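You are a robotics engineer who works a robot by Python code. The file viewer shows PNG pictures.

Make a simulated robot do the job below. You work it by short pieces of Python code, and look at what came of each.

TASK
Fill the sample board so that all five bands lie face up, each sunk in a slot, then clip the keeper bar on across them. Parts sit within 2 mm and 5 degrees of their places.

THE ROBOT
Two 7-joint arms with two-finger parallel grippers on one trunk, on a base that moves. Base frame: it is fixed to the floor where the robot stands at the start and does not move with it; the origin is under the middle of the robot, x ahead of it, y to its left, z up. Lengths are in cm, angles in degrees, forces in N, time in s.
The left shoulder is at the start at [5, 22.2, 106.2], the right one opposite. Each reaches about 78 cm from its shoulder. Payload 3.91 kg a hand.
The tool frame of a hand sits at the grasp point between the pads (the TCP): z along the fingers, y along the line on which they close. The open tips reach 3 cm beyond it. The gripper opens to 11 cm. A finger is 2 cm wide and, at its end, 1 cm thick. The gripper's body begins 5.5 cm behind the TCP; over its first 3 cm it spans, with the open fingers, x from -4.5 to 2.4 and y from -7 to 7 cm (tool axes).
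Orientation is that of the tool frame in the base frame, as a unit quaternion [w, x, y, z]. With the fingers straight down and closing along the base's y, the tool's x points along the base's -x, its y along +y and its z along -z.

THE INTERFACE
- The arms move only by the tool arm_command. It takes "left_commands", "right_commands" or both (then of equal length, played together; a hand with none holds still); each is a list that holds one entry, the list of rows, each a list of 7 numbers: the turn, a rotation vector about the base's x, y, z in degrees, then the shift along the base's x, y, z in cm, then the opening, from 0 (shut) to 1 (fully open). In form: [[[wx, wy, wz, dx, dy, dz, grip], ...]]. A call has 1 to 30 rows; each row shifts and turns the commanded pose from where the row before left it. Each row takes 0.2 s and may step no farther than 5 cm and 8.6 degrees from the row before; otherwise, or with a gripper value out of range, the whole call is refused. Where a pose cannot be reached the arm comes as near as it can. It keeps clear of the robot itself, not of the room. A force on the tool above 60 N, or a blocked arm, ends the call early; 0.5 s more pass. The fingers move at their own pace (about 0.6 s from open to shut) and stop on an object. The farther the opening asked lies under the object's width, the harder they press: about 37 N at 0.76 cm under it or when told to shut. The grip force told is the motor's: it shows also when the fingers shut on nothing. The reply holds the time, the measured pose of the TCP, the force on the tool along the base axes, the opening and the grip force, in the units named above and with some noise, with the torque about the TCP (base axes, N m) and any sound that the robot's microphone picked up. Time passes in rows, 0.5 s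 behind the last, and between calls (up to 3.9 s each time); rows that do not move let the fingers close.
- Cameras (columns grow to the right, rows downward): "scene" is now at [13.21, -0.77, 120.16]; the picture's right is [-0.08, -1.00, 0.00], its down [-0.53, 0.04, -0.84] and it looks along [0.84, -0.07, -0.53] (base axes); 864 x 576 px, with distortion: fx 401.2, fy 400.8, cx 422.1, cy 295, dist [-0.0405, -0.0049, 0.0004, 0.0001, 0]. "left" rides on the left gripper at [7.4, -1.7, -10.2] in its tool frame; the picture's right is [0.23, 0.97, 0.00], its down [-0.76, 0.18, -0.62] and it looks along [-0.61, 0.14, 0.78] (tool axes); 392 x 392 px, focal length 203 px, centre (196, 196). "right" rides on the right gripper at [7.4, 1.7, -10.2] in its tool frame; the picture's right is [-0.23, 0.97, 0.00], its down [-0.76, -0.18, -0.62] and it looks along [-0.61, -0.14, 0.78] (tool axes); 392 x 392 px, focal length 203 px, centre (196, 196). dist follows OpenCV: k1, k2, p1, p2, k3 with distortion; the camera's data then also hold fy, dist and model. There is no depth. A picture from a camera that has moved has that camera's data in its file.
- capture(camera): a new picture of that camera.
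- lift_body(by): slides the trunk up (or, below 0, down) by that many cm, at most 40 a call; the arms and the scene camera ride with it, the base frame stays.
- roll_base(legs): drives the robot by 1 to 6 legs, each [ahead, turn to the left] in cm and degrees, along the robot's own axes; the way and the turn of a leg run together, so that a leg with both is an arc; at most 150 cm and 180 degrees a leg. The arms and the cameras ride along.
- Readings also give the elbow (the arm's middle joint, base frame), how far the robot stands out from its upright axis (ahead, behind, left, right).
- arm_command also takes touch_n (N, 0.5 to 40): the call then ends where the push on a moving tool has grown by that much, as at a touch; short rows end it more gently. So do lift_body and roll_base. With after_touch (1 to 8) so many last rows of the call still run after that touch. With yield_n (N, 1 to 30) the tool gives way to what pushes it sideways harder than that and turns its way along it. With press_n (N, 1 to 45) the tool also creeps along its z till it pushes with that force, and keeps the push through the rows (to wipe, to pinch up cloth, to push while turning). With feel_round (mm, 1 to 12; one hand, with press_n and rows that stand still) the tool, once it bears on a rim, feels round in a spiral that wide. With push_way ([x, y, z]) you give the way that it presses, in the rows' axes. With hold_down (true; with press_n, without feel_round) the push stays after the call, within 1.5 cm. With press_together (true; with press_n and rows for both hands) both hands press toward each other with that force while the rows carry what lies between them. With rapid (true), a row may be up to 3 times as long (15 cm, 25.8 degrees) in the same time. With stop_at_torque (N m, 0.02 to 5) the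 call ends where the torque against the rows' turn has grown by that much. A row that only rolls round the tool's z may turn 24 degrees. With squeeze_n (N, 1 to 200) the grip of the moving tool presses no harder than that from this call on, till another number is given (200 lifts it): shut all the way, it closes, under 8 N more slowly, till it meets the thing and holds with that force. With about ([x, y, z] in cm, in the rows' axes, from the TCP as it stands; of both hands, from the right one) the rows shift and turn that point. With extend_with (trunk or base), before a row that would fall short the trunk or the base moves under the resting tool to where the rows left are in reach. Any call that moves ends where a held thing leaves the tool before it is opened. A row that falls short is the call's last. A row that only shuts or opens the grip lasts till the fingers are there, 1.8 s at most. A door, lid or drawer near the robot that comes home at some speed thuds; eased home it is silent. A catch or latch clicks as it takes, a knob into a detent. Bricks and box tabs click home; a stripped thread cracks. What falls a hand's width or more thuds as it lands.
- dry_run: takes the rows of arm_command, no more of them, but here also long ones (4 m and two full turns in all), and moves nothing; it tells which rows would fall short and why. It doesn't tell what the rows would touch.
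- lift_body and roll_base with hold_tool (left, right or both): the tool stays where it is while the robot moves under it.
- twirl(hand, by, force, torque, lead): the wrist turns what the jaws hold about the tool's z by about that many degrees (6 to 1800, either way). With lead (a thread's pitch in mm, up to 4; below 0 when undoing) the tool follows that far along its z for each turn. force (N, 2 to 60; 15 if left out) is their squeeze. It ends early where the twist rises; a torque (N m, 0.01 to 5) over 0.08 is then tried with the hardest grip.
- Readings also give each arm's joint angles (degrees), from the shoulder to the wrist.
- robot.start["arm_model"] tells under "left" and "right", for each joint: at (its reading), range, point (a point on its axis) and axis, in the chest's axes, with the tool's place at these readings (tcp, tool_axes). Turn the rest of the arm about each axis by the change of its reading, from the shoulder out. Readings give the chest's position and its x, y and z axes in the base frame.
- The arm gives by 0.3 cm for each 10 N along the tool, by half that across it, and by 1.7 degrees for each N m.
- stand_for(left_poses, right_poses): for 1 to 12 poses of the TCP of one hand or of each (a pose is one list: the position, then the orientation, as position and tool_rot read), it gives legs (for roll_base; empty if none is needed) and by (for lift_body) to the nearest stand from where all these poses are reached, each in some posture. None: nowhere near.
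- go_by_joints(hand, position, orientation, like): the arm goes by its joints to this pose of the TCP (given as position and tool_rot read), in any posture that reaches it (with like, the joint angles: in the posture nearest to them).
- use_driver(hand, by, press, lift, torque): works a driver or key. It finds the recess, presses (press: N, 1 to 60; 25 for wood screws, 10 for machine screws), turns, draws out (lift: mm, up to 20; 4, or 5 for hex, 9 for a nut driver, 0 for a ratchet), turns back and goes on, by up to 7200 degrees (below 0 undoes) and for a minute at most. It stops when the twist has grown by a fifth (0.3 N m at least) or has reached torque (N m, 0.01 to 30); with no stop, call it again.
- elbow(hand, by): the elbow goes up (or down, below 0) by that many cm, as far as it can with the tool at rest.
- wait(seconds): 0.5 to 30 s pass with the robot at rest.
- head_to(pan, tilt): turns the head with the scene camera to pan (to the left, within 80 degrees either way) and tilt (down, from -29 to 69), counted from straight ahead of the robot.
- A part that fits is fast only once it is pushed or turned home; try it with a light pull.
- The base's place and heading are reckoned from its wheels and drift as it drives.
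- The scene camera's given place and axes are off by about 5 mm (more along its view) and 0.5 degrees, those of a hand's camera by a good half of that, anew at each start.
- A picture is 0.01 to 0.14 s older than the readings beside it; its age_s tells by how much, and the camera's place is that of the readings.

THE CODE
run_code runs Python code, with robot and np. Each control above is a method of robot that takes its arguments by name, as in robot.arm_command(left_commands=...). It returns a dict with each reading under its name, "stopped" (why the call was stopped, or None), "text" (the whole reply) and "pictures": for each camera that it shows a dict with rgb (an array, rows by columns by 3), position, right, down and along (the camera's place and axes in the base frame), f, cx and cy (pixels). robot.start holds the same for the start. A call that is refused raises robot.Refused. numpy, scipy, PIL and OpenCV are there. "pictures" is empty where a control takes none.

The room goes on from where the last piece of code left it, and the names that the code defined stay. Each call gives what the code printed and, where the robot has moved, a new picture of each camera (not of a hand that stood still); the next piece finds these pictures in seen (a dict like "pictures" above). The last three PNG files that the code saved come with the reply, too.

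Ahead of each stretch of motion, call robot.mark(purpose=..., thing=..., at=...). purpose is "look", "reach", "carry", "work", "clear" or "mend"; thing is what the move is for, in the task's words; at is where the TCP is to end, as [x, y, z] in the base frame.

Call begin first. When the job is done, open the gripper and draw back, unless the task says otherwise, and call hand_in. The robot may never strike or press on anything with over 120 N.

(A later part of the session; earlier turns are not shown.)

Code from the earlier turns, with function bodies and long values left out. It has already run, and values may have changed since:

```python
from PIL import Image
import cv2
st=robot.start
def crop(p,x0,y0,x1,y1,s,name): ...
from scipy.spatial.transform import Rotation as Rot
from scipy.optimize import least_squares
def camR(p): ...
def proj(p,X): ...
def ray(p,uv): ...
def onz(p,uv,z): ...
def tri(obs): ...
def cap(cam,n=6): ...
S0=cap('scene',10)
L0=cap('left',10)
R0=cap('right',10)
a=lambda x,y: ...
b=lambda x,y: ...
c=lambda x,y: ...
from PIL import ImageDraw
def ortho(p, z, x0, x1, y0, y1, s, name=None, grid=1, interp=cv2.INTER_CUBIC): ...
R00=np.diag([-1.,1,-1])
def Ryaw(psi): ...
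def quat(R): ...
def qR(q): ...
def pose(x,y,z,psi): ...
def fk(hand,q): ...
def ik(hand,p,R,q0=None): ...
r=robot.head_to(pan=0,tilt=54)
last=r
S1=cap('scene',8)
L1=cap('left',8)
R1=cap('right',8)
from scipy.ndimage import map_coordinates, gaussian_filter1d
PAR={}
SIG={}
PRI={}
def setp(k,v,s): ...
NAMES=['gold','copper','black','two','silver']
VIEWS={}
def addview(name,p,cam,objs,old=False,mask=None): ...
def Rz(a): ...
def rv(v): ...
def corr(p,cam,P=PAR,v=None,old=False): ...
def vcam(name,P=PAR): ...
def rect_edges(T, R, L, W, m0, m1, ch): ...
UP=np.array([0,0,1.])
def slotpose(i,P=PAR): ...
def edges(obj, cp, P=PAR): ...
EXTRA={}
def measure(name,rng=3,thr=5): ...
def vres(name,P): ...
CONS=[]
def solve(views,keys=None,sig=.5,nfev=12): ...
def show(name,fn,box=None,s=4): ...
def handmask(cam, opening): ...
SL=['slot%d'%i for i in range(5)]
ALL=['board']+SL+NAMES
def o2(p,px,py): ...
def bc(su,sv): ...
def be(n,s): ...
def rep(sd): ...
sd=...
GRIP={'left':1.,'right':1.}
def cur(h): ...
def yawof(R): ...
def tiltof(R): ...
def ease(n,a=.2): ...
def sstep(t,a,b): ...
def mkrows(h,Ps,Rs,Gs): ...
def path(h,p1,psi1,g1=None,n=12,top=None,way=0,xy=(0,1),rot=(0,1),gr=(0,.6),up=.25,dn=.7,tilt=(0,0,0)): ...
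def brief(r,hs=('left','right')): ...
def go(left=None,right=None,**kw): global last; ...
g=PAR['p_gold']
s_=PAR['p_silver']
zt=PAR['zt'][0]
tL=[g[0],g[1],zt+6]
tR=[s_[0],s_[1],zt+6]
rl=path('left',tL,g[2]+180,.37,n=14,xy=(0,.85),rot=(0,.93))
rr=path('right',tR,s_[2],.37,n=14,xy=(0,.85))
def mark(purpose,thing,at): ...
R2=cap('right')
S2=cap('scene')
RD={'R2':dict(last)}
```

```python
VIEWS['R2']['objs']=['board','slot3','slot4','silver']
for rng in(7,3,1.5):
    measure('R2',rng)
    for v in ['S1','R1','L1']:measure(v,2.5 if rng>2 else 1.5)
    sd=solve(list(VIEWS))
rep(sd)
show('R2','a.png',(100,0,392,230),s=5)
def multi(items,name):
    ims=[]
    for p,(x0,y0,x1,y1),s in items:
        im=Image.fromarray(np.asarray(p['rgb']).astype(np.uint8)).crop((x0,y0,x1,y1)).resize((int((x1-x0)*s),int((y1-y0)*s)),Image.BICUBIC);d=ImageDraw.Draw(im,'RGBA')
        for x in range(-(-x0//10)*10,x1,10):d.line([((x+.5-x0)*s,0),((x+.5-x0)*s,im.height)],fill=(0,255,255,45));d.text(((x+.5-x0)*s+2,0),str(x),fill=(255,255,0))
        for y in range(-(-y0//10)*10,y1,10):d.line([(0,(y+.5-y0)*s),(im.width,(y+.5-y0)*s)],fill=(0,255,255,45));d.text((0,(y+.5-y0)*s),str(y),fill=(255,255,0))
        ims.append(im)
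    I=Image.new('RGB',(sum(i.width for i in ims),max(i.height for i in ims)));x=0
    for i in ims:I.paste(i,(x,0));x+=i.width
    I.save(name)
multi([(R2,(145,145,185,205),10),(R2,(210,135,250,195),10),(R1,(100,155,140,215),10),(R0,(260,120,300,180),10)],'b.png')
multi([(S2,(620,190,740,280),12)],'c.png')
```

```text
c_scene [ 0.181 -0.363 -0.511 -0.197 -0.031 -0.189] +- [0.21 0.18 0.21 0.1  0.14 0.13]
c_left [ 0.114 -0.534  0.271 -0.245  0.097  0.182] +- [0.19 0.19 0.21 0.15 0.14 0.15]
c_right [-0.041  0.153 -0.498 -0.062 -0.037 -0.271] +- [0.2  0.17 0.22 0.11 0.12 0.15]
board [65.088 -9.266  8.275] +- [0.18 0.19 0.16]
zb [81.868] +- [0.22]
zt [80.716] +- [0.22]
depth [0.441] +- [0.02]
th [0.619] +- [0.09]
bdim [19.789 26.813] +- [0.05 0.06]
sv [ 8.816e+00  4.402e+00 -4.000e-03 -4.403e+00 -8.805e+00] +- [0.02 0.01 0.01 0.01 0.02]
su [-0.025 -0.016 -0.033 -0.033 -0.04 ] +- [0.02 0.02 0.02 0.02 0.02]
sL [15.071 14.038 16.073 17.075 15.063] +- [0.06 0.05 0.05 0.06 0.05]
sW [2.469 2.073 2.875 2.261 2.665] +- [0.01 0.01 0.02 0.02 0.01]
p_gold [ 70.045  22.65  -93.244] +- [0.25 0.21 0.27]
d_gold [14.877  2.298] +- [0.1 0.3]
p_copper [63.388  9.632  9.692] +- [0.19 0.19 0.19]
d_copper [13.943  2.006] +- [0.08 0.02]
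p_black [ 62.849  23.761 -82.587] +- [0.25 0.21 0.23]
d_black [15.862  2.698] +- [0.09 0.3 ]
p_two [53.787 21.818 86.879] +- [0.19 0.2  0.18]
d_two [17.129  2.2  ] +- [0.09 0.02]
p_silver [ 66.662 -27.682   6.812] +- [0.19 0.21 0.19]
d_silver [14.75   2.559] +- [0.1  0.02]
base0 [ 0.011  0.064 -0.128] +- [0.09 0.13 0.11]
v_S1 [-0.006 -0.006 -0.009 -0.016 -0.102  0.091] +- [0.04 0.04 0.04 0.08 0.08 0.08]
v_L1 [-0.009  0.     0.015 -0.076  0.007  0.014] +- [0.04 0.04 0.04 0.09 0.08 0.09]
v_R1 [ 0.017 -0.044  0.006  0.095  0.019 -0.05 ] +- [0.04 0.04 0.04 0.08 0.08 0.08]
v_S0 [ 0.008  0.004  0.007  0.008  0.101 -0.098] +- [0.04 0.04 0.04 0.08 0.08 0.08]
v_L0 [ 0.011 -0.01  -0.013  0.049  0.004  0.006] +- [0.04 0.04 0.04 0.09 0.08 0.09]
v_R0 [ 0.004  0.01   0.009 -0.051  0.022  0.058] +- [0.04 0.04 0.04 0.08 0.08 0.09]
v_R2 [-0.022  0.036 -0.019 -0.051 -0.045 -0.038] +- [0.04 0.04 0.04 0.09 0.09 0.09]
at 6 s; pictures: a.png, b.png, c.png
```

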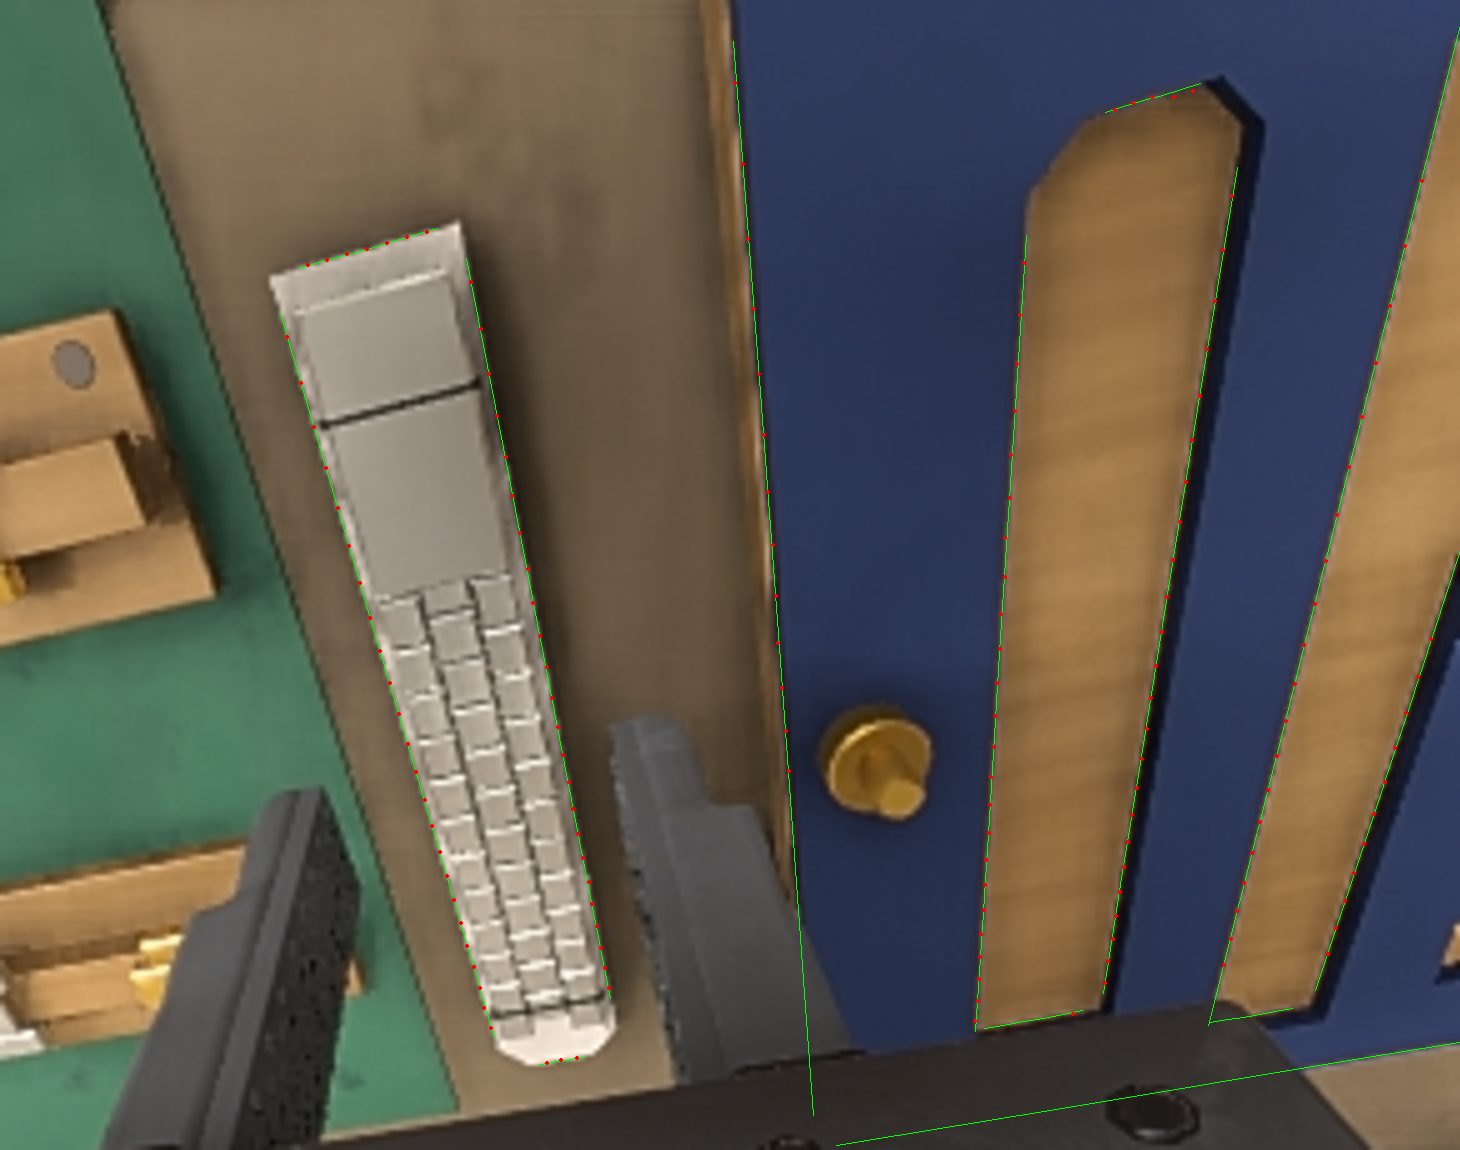

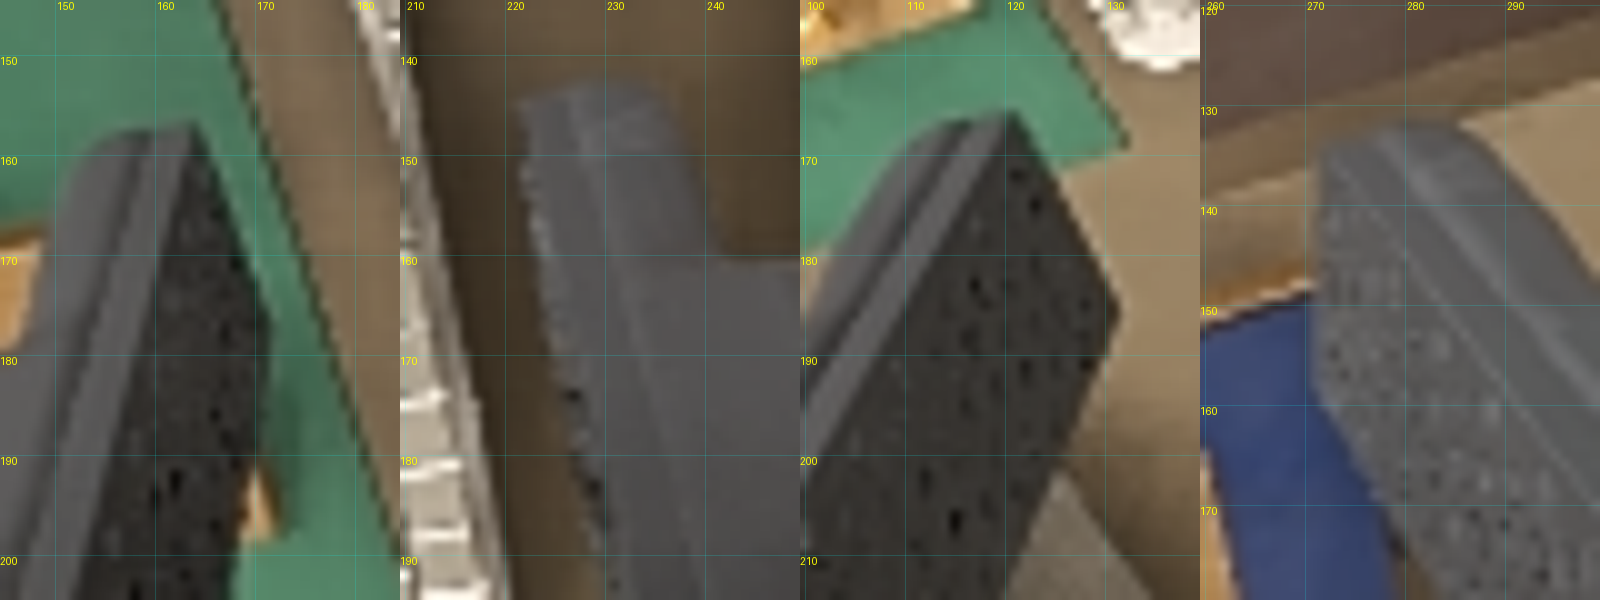

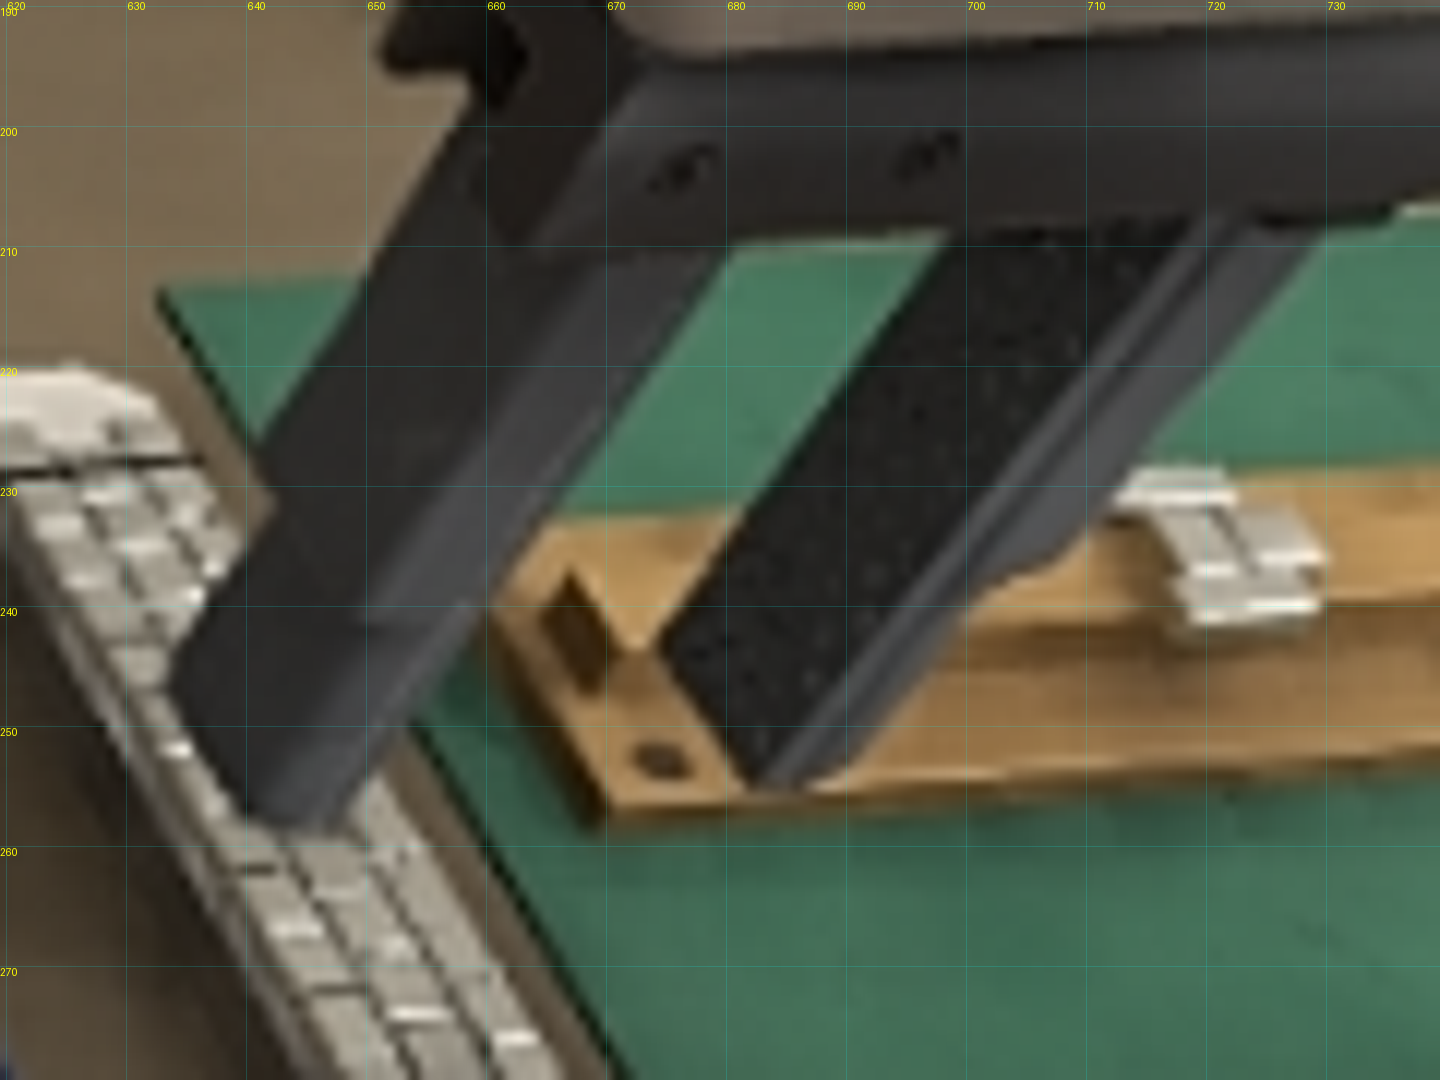

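```python
setp('tip',[1.0,0,3.0],[.1,.05,.04])
def tipf(rd,h,sx,sy,old=False):
    t=np.array(rd[h+'_position']);R=qR(rd[h+'_tool_rot']);o=rd[h+'_opening']
    return lambda P:t+R@[sx*P['tip'][0],sy*(o/2+P['tip'][1]),P['tip'][2]]
# nominal camera in tool frame from readings
for nm,p,rd,h in(('R2',R2,RD['R2'],'right'),('R0',R0,st,'right'),('R1',R1,r,'right'),('L0',L0,st,'left'),('L1',L1,r,'left')):
    R=qR(rd[h+'_tool_rot']);print(nm,np.round(R.T@(p['position']-rd[h+'_position']),3),np.round(camR(p)@R,4).ravel())
RD['R1']=r;RD['L1']=r
VIEWS['R2']['pts']=[(tipf(RD['R2'],'right',*s),np.array(u),1) for s,u in[((1,-1),(163.8,156.5)),((-1,-1),(171.8,177)),((1,1),(221,144.3))]]
VIEWS['R1']['pts']=[(tipf(r,'right',*s),np.array(u),1) for s,u in[((1,-1),(120.7,165.3)),((-1,-1),(131.8,185.8)),((1,1),(270.8,133.8)),((-1,1),(270.8,158))]]
addview('S2',S2,'scene',['board']+SL+NAMES[:4])
VIEWS['S2']['pts']=[(tipf(RD['R2'],'right',*s),np.array(u),1) for s,u in[((1,-1),(682.3,255.7)),((-1,-1),(674.2,243.7)),((1,1),(647.7,258.5))]]
PAR['zt']=PAR['zb']-1.6;PAR['th']=np.array([.85])
for rng in(3,2,1.5):
    for v in VIEWS:measure(v,rng)
    sd=solve(list(VIEWS))
rep(sd)
for v in ['R2','R1','S2']:print([np.round(proj(vcam(v),f(PAR))[0]-u,1) for f,u,w in VIEWS[v]['pts']])
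multi([(S1,(315,320,360,350),16),(S1,(650,295,700,330),16)],'b.png')
multi([(S0,(310,350,350,385),16),(S0,(355,365,395,395),16)],'c.png')
show('S1','a.png',(110,220,410,390),5)
```

```text
R2 [  7.354   1.697 -10.08 ] [-2.267e-01  9.740e-01  2.000e-04 -7.613e-01 -1.770e-01 -6.239e-01
 -6.075e-01 -1.416e-01  7.817e-01]
R0 [  7.514   1.555 -10.205] [-0.2251  0.9744 -0.0019 -0.7611 -0.177  -0.6239 -0.6082 -0.139   0.7816]
R1 [  7.32    1.656 -10.29 ] [-2.269e-01  9.739e-01 -5.000e-04 -7.620e-01 -1.777e-01 -6.227e-01
 -6.066e-01 -1.409e-01  7.825e-01]
L0 [  7.254  -1.755 -10.09 ] [ 2.257e-01  9.742e-01  8.000e-04 -7.619e-01  1.769e-01 -6.232e-01
 -6.072e-01  1.400e-01  7.821e-01]
L1 [  7.514  -1.64  -10.275] [ 0.228   0.9736  0.0021 -0.7605  0.1794 -0.6239 -0.6078  0.1406  0.7815]
c_scene [-0.037 -0.433 -0.208 -0.128  0.133 -0.259] +- [0.09 0.07 0.09 0.08 0.11 0.1 ]
c_left [ 0.13  -0.804  0.459 -0.536  0.03  -0.082] +- [0.09 0.13 0.11 0.15 0.12 0.13]
c_right [ 0.096  0.215 -0.363 -0.102 -0.055 -0.145] +- [0.04 0.05 0.07 0.1  0.1  0.12]
board [65.252 -9.2    8.193] +- [0.05 0.03 0.11]
zb [81.952] +- [0.07]
zt [80.88] +- [0.07]
depth [0.455] +- [0.02]
th [0.333] +- [0.09]
bdim [19.727 26.707] +- [0.04 0.04]
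sv [ 8.787e+00  4.390e+00 -1.000e-03 -4.388e+00 -8.773e+00] +- [0.02 0.01 0.01 0.01 0.02]
su [-0.019 -0.025 -0.035 -0.029 -0.034] +- [0.02 0.02 0.02 0.02 0.02]
sL [15.024 14.013 16.009 17.024 15.016] +- [0.05 0.04 0.04 0.05 0.04]
sW [2.452 2.062 2.866 2.264 2.659] +- [0.01 0.01 0.01 0.01 0.01]
p_gold [ 69.973  22.551 -93.219] +- [0.18 0.09 0.2 ]
d_gold [14.855  2.299] +- [0.09 0.3 ]
p_copper [63.53   9.59   9.698] +- [0.08 0.06 0.14]
d_copper [14.16   2.031] +- [0.08 0.02]
p_black [ 62.832  23.563 -82.655] +- [0.18 0.09 0.17]
d_black [15.869  2.699] +- [0.09 0.3 ]
p_two [53.893 21.686 86.943] +- [0.1  0.09 0.14]
d_two [17.143  2.191] +- [0.08 0.02]
p_silver [ 66.843 -27.53    6.718] +- [0.06 0.02 0.16]
d_silver [14.809  2.58 ] +- [0.08 0.02]
base0 [ 0.086  0.062 -0.139] +- [0.07 0.12 0.1 ]
v_S1 [ 0.003 -0.007  0.001  0.02  -0.03   0.018] +- [0.03 0.03 0.03 0.06 0.07 0.06]
v_L1 [-0.003 -0.007  0.01  -0.086 -0.013 -0.037] +- [0.04 0.04 0.04 0.08 0.08 0.08]
v_R1 [ 0.013 -0.053  0.017  0.071 -0.051 -0.056] +- [0.03 0.03 0.03 0.07 0.07 0.08]
v_S0 [ 0.005  0.016  0.002 -0.034  0.062 -0.041] +- [0.04 0.04 0.04 0.07 0.08 0.08]
v_L0 [ 0.005 -0.007 -0.007  0.027  0.016  0.028] +- [0.04 0.04 0.04 0.08 0.08 0.09]
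v_R0 [ 0.006  0.011  0.014 -0.045  0.027  0.032] +- [0.04 0.04 0.04 0.08 0.08 0.09]
v_R2 [-0.017  0.046 -0.034 -0.037  0.018  0.007] +- [0.03 0.03 0.04 0.08 0.08 0.08]
tip [0.955 0.085 2.991] +- [0.02 0.02 0.04]
v_S2 [-0.008 -0.012 -0.004  0.009 -0.027  0.013] +- [0.03 0.03 0.03 0.06 0.07 0.06]
[array([ 0.2, -0.3]), array([-0.2,  0.3]), array([ 0. , -0.1])]
[array([1., 0.]), array([ 0.2, -0.8]), array([-0.2, -0. ]), array([-0.2, -0.1])]
[array([ 0. , -0.4]), array([ 0. , -0.7]), array([ 0.1, -0.1])]
at 6 s; pictures: b.png, c.png, a.png
```

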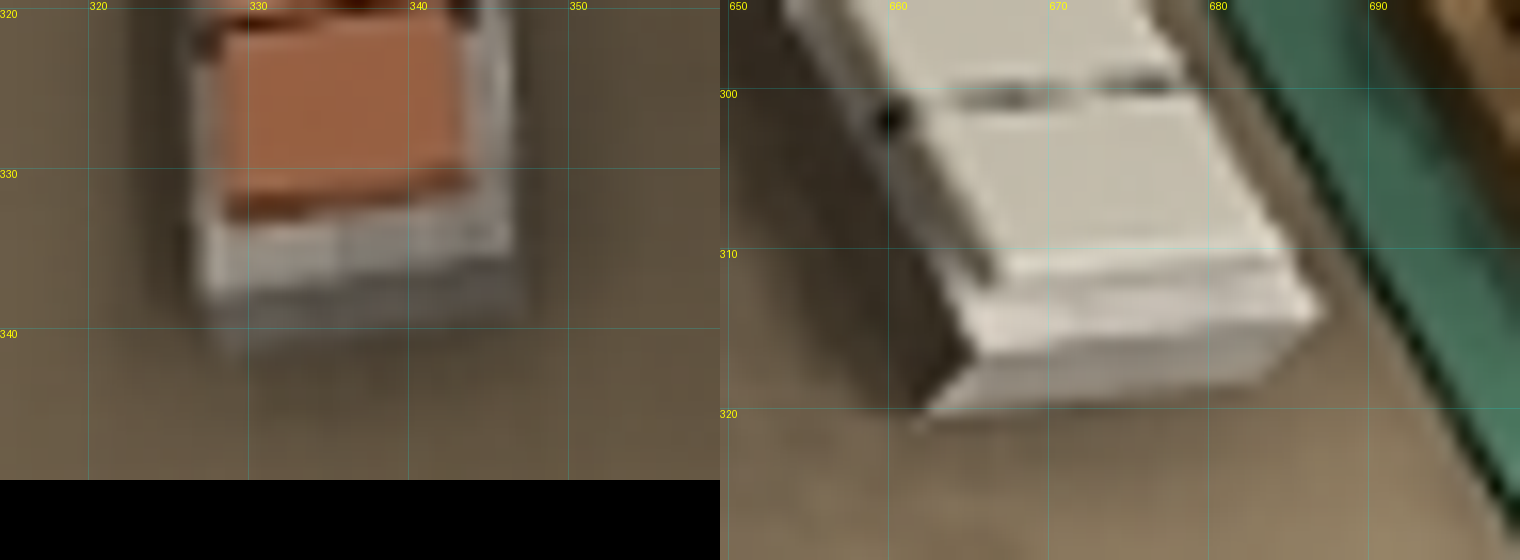

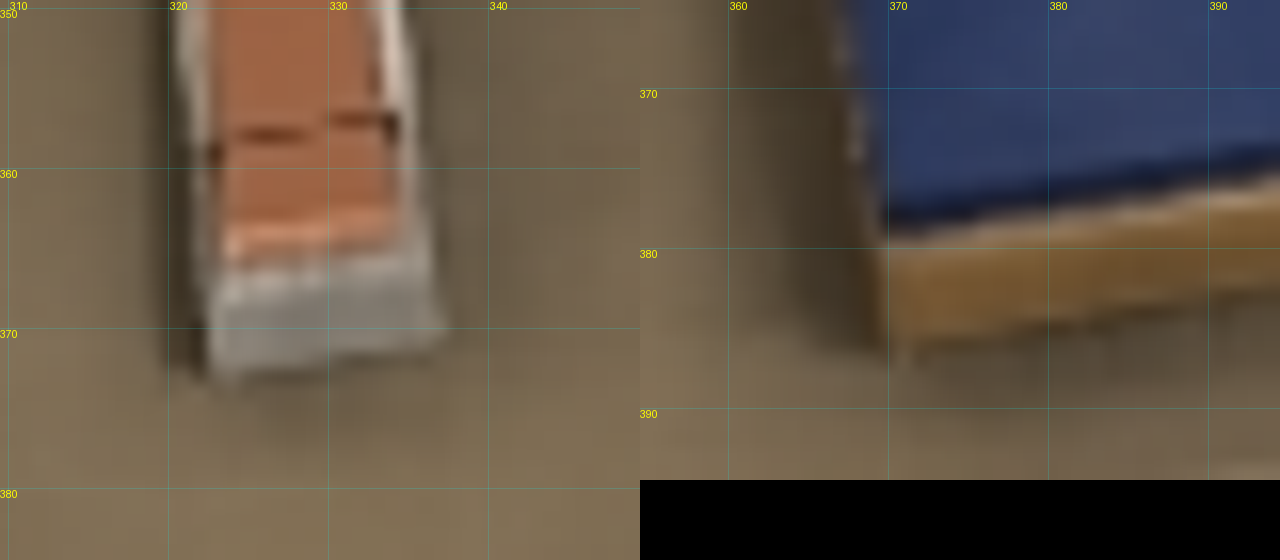

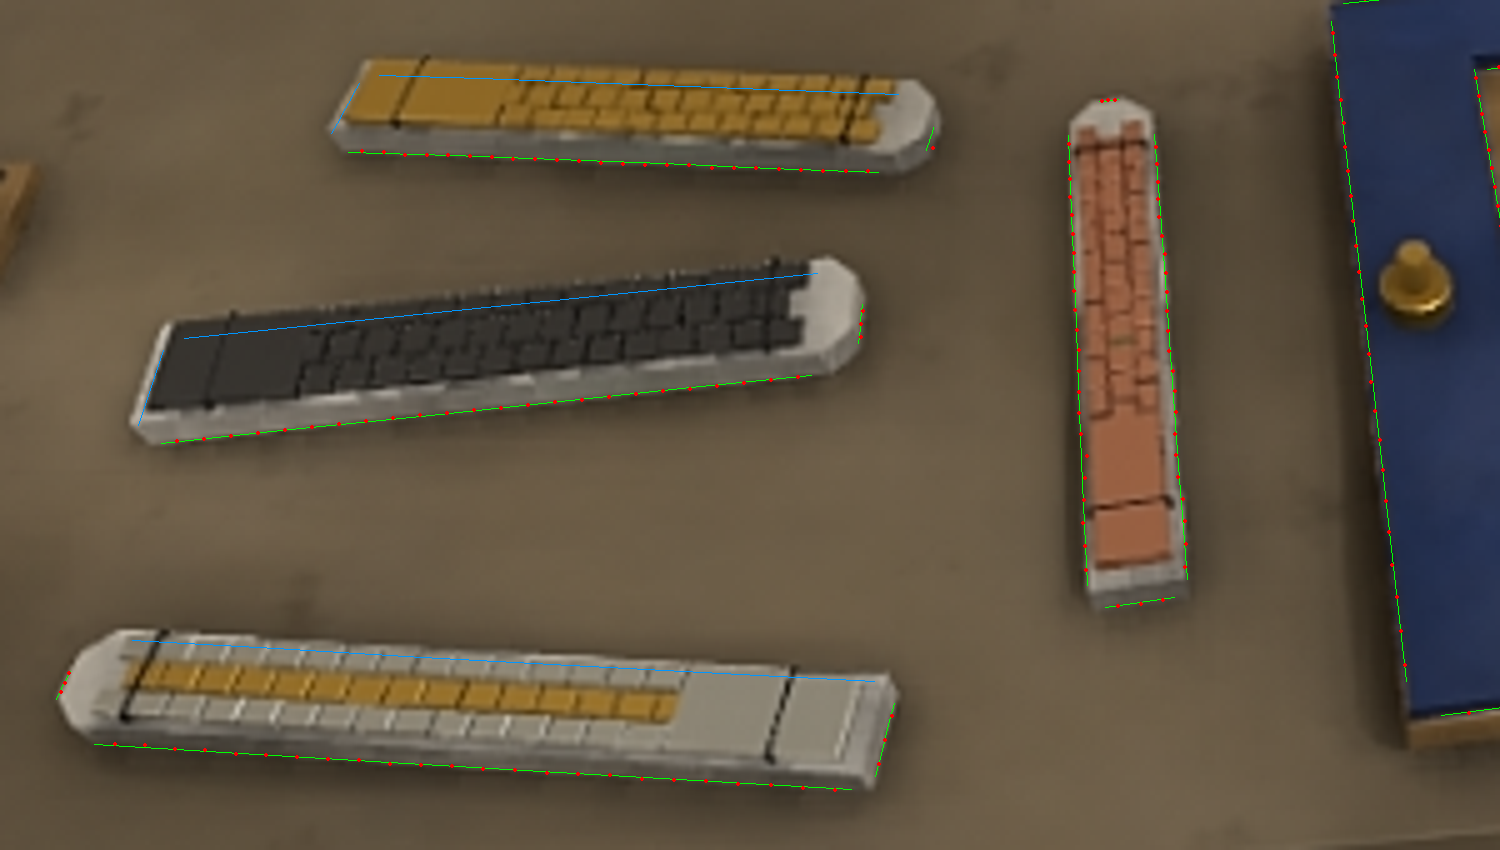

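```python
def height(v,top,bot,ztop):
    c=vcam(v);X=onz(c,top,ztop)[0]
    s=least_squares(lambda h:proj(c,X-UP*h[0])[0]-bot,[1.]);return s.x[0].round(2),s.fun.round(1)
print(height('S1',(665.6,316.7),(662,320.9),81.2),height('S1',(687,314.2),(683,318.3),81.2),height('S1',(327,338),(329,341.7),81.2),height('S0',(322.5,367.7),(323.5,373),81.2),height('S0',(369.3,377),(370,386.7),81.95),height('S1',(666,311),(664.7,312.7),81.5))
CAMOFF={'left':np.array([7.4,-1.7,-10.2]),'right':np.array([7.4,1.7,-10.2])}
def orth(C):
    u,_,vt=np.linalg.svd(C);return u@vt
CAMROT={'right':orth(np.array([[-.2265,.974,0],[-.7614,-.1771,-.6236],[-.6074,-.1412,.7818]])),'left':orth(np.array([[.2265,.974,0],[-.7614,.1771,-.6236],[-.6074,.1412,.7818]]))}
def tcpcam(p,h):
    R=orth(camR(p)).T@CAMROT[h];return p['position']-R@CAMOFF[h],R
def tcpfk(rd,h):
    a,B,_=fk(h,rd[h+'_joint angles']);C=np.array(rd['chest axes']).T
    return C@a+rd['chest position'],orth(C@B)
def cmp(p,rd,h):
    for nm,(t,R) in(('read',(np.array(rd[h+'_position']),qR(rd[h+'_tool_rot']))),('cam',tcpcam(p,h)),('fk',tcpfk(rd,h))):print('  ',nm,t.round(2),round(yawof(R),2),tiltof(R)[:2].round(2))
for nm,p,rd,h in(('R0',R0,st,'right'),('R1',R1,r,'right'),('R2',R2,RD['R2'],'right'),('L0',L0,st,'left'),('L1',L1,r,'left')):
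    print(nm);cmp(p,rd,h)
sv_={v:VIEWS[v]['obs'] for v in VIEWS}
for v in VIEWS:VIEWS[v]['obs']=[o for o in VIEWS[v]['obs'] if o[0] not in NAMES]
ks=[k for k in PAR if k[:2] not in('p_','d_') and k not in('zt','th')]
sd=solve(list(VIEWS),ks);rep(sd)
for v in VIEWS:print(v,np.median(np.abs(vres(v,PAR))).round(3))
```

```text
(np.float64(0.84), array([-0.1, -0.1])) (np.float64(0.84), array([0., 0.])) (np.float64(0.82), array([-0.5,  0.2])) (np.float64(1.03), array([-0.1,  0. ])) (np.float64(1.83), array([ 0.2, -0. ])) (np.float64(0.32), array([-0.1, -0.1]))
R0
   read [ 38.99 -10.66 110.45] -0.11 [0.   0.11]
   cam [ 38.89 -10.78 110.46] -0.03 [0.1  0.07]
   fk [ 39.   -10.71 110.4 ] -0.13 [0.05 0.08]
R1
   read [ 63.29 -10.92 110.37] -0.34 [0. 0.]
   cam [ 63.36 -10.96 110.45] -0.36 [0.04 0.06]
   fk [ 63.12 -10.93 110.51] -0.41 [0.05 0.08]
R2
   read [ 66.35 -27.67  86.94] 6.77 [0.22 0.13]
   cam [ 66.4  -27.67  86.82] 6.75 [0.21 0.11]
   fk [ 66.3  -27.64  86.89] 6.81 [0.25 0.11]
L0
   read [ 36.52  17.33 110.06] 0.11 [0. 0.]
   cam [ 36.66  17.26 109.95] 0.06 [-0.05  0.02]
   fk [ 36.5   17.31 109.88] -0.04 [ 0.   -0.02]
L1
   read [ 61.01  17.04 109.9 ] -0.23 [0.   0.11]
   cam [ 60.9   17.09 109.98] -0.14 [-0.11  0.06]
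   fk [ 60.76  17.1  109.99] -0.32 [ 0.   -0.02]
c_scene [-0.166 -0.307 -0.116 -0.062  0.284 -0.439] +- [0.09 0.08 0.09 0.09 0.11 0.11]
c_left [ 0.036 -0.224  0.451 -0.114  0.105  0.364] +- [0.11 0.16 0.14 0.16 0.15 0.15]
c_right [ 0.066  0.225 -0.353 -0.064  0.006 -0.182] +- [0.04 0.05 0.08 0.1  0.1  0.12]
board [65.218 -9.198  8.281] +- [0.05 0.03 0.11]
zb [81.926] +- [0.07]
depth [0.462] +- [0.02]
bdim [19.72  26.714] +- [0.04 0.04]
sv [ 8.799  4.404  0.013 -4.378 -8.769] +- [0.02 0.01 0.01 0.01 0.02]
su [-0.034 -0.024 -0.028 -0.018 -0.016] +- [0.02 0.02 0.02 0.02 0.02]
sL [15.012 14.017 16.011 17.025 15.026] +- [0.04 0.04 0.04 0.05 0.05]
sW [2.453 2.065 2.87  2.271 2.668] +- [0.01 0.01 0.01 0.01 0.01]
base0 [ 0.027  0.004 -0.066] +- [0.07 0.12 0.1 ]
v_S1 [-0.002 -0.008 -0.001  0.011 -0.006 -0.021] +- [0.03 0.03 0.03 0.07 0.07 0.07]
v_L1 [-0.012  0.004  0.016 -0.057  0.006  0.052] +- [0.04 0.04 0.04 0.08 0.08 0.09]
v_R1 [ 0.007 -0.044  0.004  0.101 -0.028 -0.059] +- [0.03 0.03 0.04 0.08 0.08 0.08]
v_S0 [ 0.006  0.007 -0.    -0.024  0.029  0.026] +- [0.04 0.04 0.04 0.07 0.08 0.08]
v_L0 [ 0.012 -0.008 -0.013  0.044  0.006 -0.011] +- [0.04 0.04 0.04 0.08 0.08 0.09]
v_R0 [ 0.001  0.015  0.016 -0.065 -0.01   0.035] +- [0.04 0.04 0.04 0.08 0.08 0.09]
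v_R2 [-0.007  0.033 -0.022 -0.043  0.039  0.003] +- [0.03 0.03 0.04 0.09 0.08 0.08]
tip [0.951 0.081 2.999] +- [0.02 0.02 0.04]
v_S2 [-0.005 -0.001  0.001  0.011 -0.011 -0.022] +- [0.03 0.03 0.03 0.07 0.07 0.07]
S1 0.069
L1 0.106
R1 0.074
S0 0.073
L0 0.198
R0 0.112
R2 0.073
S2 0.071
at 6 s; pictures: none, as the robot has not moved
```

```python
def fuse(p,rd,h):
    t,R=tcpcam(p,h);t=(t+np.array(rd[h+'_position']))/2;R=orth(R+qR(rd[h+'_tool_rot']))
    q=dict(p);q['position']=t+R@CAMOFF[h];q['right'],q['down'],q['along']=CAMROT[h]@R.T;q['tcp']=t;q['Rt']=R;q['open']=rd[h+'_opening'];return q
for nm,p,rd,h in(('R0',R0,st,'right'),('R1',R1,r,'right'),('R2',R2,RD['R2'],'right'),('L0',L0,st,'left'),('L1',L1,r,'left')):
    VIEWS[nm]['p']=fuse(p,rd,h);SIG['v_'+nm][:3]=.06
def vtool(name,P=PAR):
    # tool pose of a hand view, incl. the per-view correction
    V=VIEWS[name];p=V['p'];C=camR(p);v=P['v_'+name]
    dR=C.T@rv(v[3:])@C;R=dR@p['Rt'];return p['position']+v[:3]@C-R@CAMOFF[V['cam']],R
def tipv(name,sx,sy):
    def f(P):
        t,R=vtool(name,P);return t+R@[sx*P['tip'][0],sy*(VIEWS[name]['p']['open']/2+P['tip'][1]),P['tip'][2]]
    return f
VIEWS['R2']['pts']=[(tipv('R2',*s),np.array(u),1) for s,u in[((1,-1),(163.8,156.5)),((-1,-1),(171.8,177)),((1,1),(221,144.3))]]
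VIEWS['R1']['pts']=[(tipv('R1',*s),np.array(u),1) for s,u in[((1,-1),(120.7,165.3)),((-1,-1),(131.8,185.8)),((1,1),(270.8,133.8)),((-1,1),(270.8,158))]]
VIEWS['S2']['pts']=[(tipv('R2',*s),np.array(u),1) for s,u in[((1,-1),(682.3,255.7)),((-1,-1),(674.2,243.7)),((1,1),(647.7,258.5))]]
sd=solve(list(VIEWS),ks);rep({k:v for k,v in sd.items() if k[0]!='v'})
setp('th',[.85],.02);setp('zt',PAR['zb']-1.68,.1)
for i,n in enumerate(NAMES):setp('d_'+n,[PAR['sL'][i]-.1,PAR['sW'][i]-.1],[.1,.1])
VIEWS['S2']['objs']=['board']+SL
kb=['zt','th']+['p_'+n for n in NAMES]+['d_'+n for n in NAMES]
for rng in(3,2,1.5):
    for v in ['S1','L1','R1','R2']:measure(v,rng,4)
    sd=solve(['S1','L1','R1','R2'],kb)
rep(sd);print(vtool('R2'))
show('S1','a.png',(110,200,700,390),3);show('L1','b.png',(100,0,300,180),6)
```

```text
c_scene [-0.151 -0.33  -0.027 -0.062  0.29  -0.422] +- [0.11 0.09 0.11 0.09 0.12 0.12]
c_left [-0.008 -0.179  0.456 -0.095  0.112  0.381] +- [0.13 0.16 0.15 0.16 0.15 0.16]
c_right [ 0.074  0.237 -0.282 -0.065 -0.012 -0.173] +- [0.04 0.04 0.08 0.12 0.12 0.12]
board [65.247 -9.214  8.257] +- [0.07 0.06 0.13]
zb [81.925] +- [0.09]
depth [0.461] +- [0.02]
bdim [19.693 26.678] +- [0.05 0.07]
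sv [ 8.786  4.398  0.014 -4.37  -8.756] +- [0.02 0.01 0.01 0.01 0.02]
su [-0.033 -0.024 -0.029 -0.018 -0.017] +- [0.02 0.02 0.02 0.02 0.02]
sL [14.991 13.998 15.989 17.001 15.006] +- [0.05 0.05 0.05 0.06 0.05]
sW [2.449 2.061 2.866 2.268 2.665] +- [0.01 0.01 0.01 0.01 0.01]
base0 [ 0.039 -0.001 -0.079] +- [0.08 0.12 0.1 ]
tip [0.956 0.078 2.999] +- [0.02 0.02 0.04]
zt [80.091] +- [0.02]
th [0.856] +- [0.02]
p_gold [ 70.514  22.672 -93.133] +- [0.05 0.04 0.22]
p_copper [63.755  9.617  9.682] +- [0.02 0.01 0.13]
p_black [ 63.296  23.831 -82.319] +- [0.05 0.03 0.17]
p_two [54.135 21.733 86.785] +- [0.01 0.02 0.1 ]
p_silver [ 66.975 -27.544   6.752] +- [0.02 0.01 0.09]
d_gold [14.99   2.348] +- [0.06 0.1 ]
d_copper [13.947  1.975] +- [0.04 0.02]
d_black [16.007  2.765] +- [0.06 0.1 ]
d_two [16.908  2.197] +- [0.04 0.02]
d_silver [14.978  2.609] +- [0.04 0.01]
(array([ 66.38906306, -27.66783097,  86.90761798]), array([[-0.99300303, -0.11807566, -0.00176423],
       [-0.11808185,  0.99299598,  0.00395617],
       [ 0.00128475,  0.00413681, -0.99999062]]))
at 6 s; pictures: a.png, b.png
```

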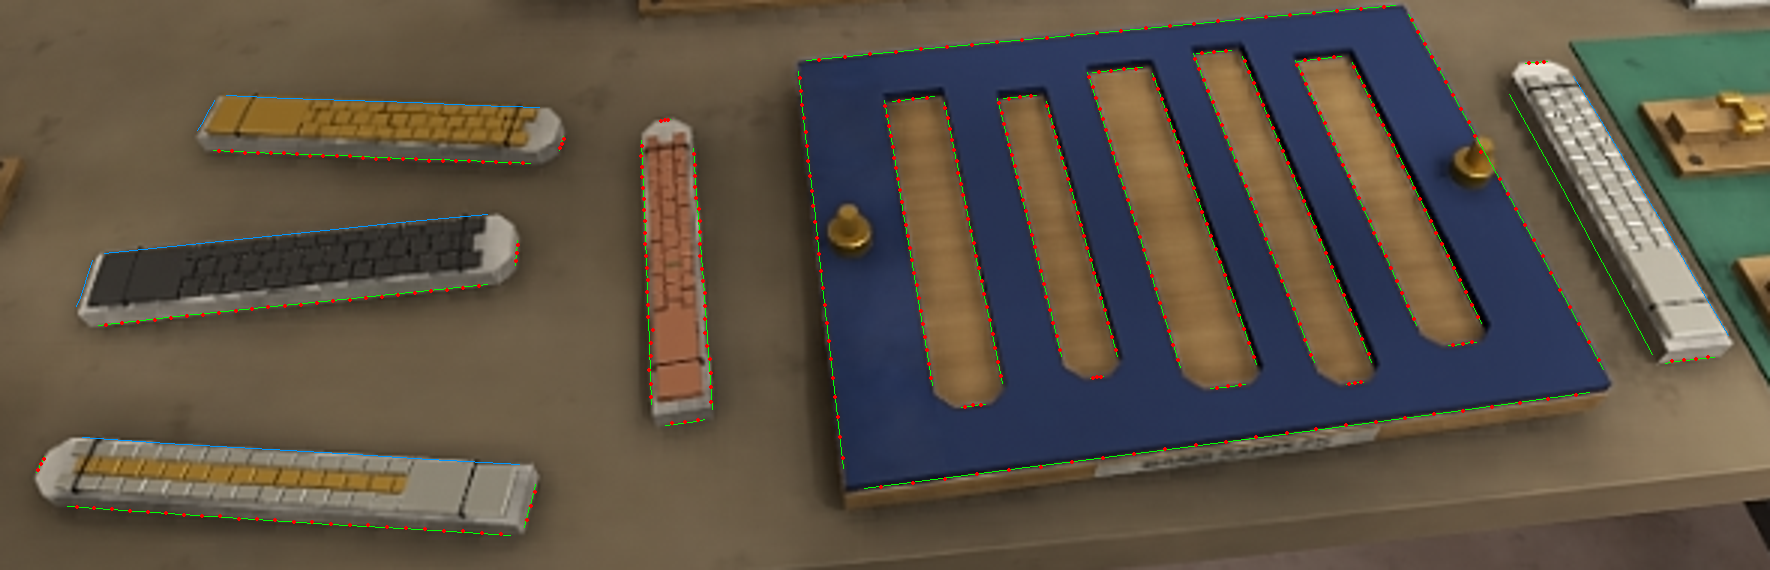

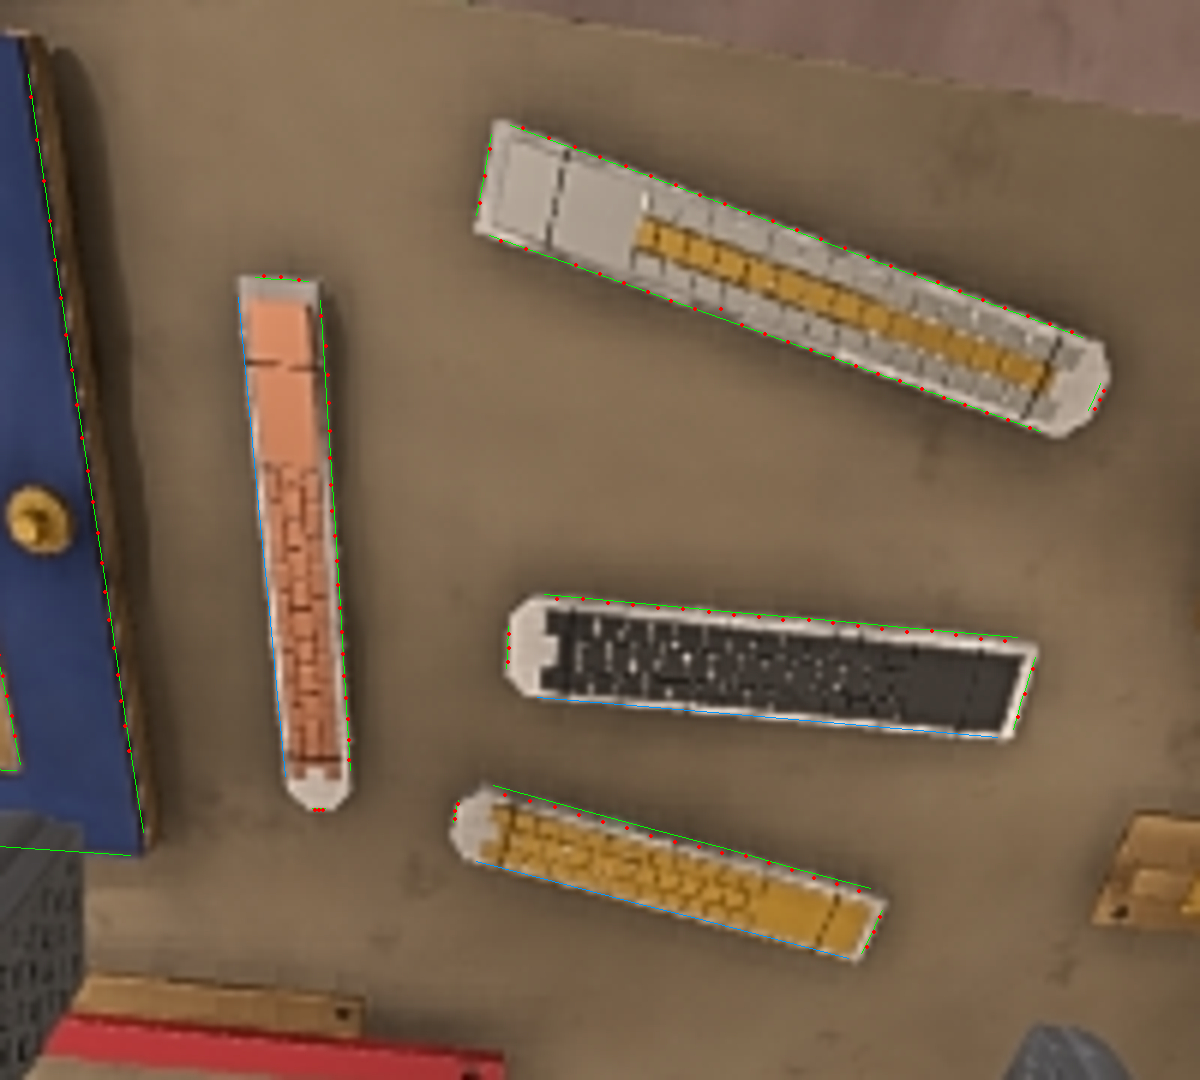

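```python
POSE={'right':vtool('R2'),'left':vtool('L1')}
def cur(h): return POSE[h]
def snap(name,h,objs,n=6):
    p=fuse(cap(h,n),last,h);addview(name,p,h,objs,mask=handmask(h,last[h+'_opening']));SIG['v_'+name][:3]=.06
    RD[name]=dict(last);RD[name].pop('pictures',None);POSE[h]=(p['tcp'],p['Rt']);print(name,p['tcp'].round(2),round(yawof(p['Rt']),2),tiltof(p['Rt'])[:2].round(2));return p
s_=PAR['p_silver'];zt=PAR['zt'][0]
t=[s_[0],s_[1],zt+3.48]
mark('reach','silver band',t)
go(right=path('right',t,s_[2],.33,n=5,xy=(0,.7),rot=(0,.6)),touch_n=8)
snap('R3','right',['board','slot4','slot3','silver'])
for rng in(3,1.5):
    measure('R3',rng);sd=solve(['R3'],['v_R3'])
POSE['right']=vtool('R3');print(POSE['right'][0])
show('R3','a.png',(100,0,392,230),s=5)
```

```text
t 8.4 stopped: None
right [67.06, -27.46, 83.48] yaw 6.77 tilt [-0.23 -0.01] F [-0.3, 0.2, 0.1] T [-0.01, 0.02, -0.03] open 3.73 grip 0.1 q [92.2, 58.9, -99.9, 106.1, -91.2, 82.3, -139.8]
right joints allow a turn about the tool's z of: [310.0, -30.0]
chest position: [24.25, -0.04, 106.25]
R3 [ 67.07 -27.46  83.53] 6.72 [-0.24  0.05]
[ 67.09667536 -27.48364446  83.57033301]
at 8 s; pictures: scene, right, a.png
```

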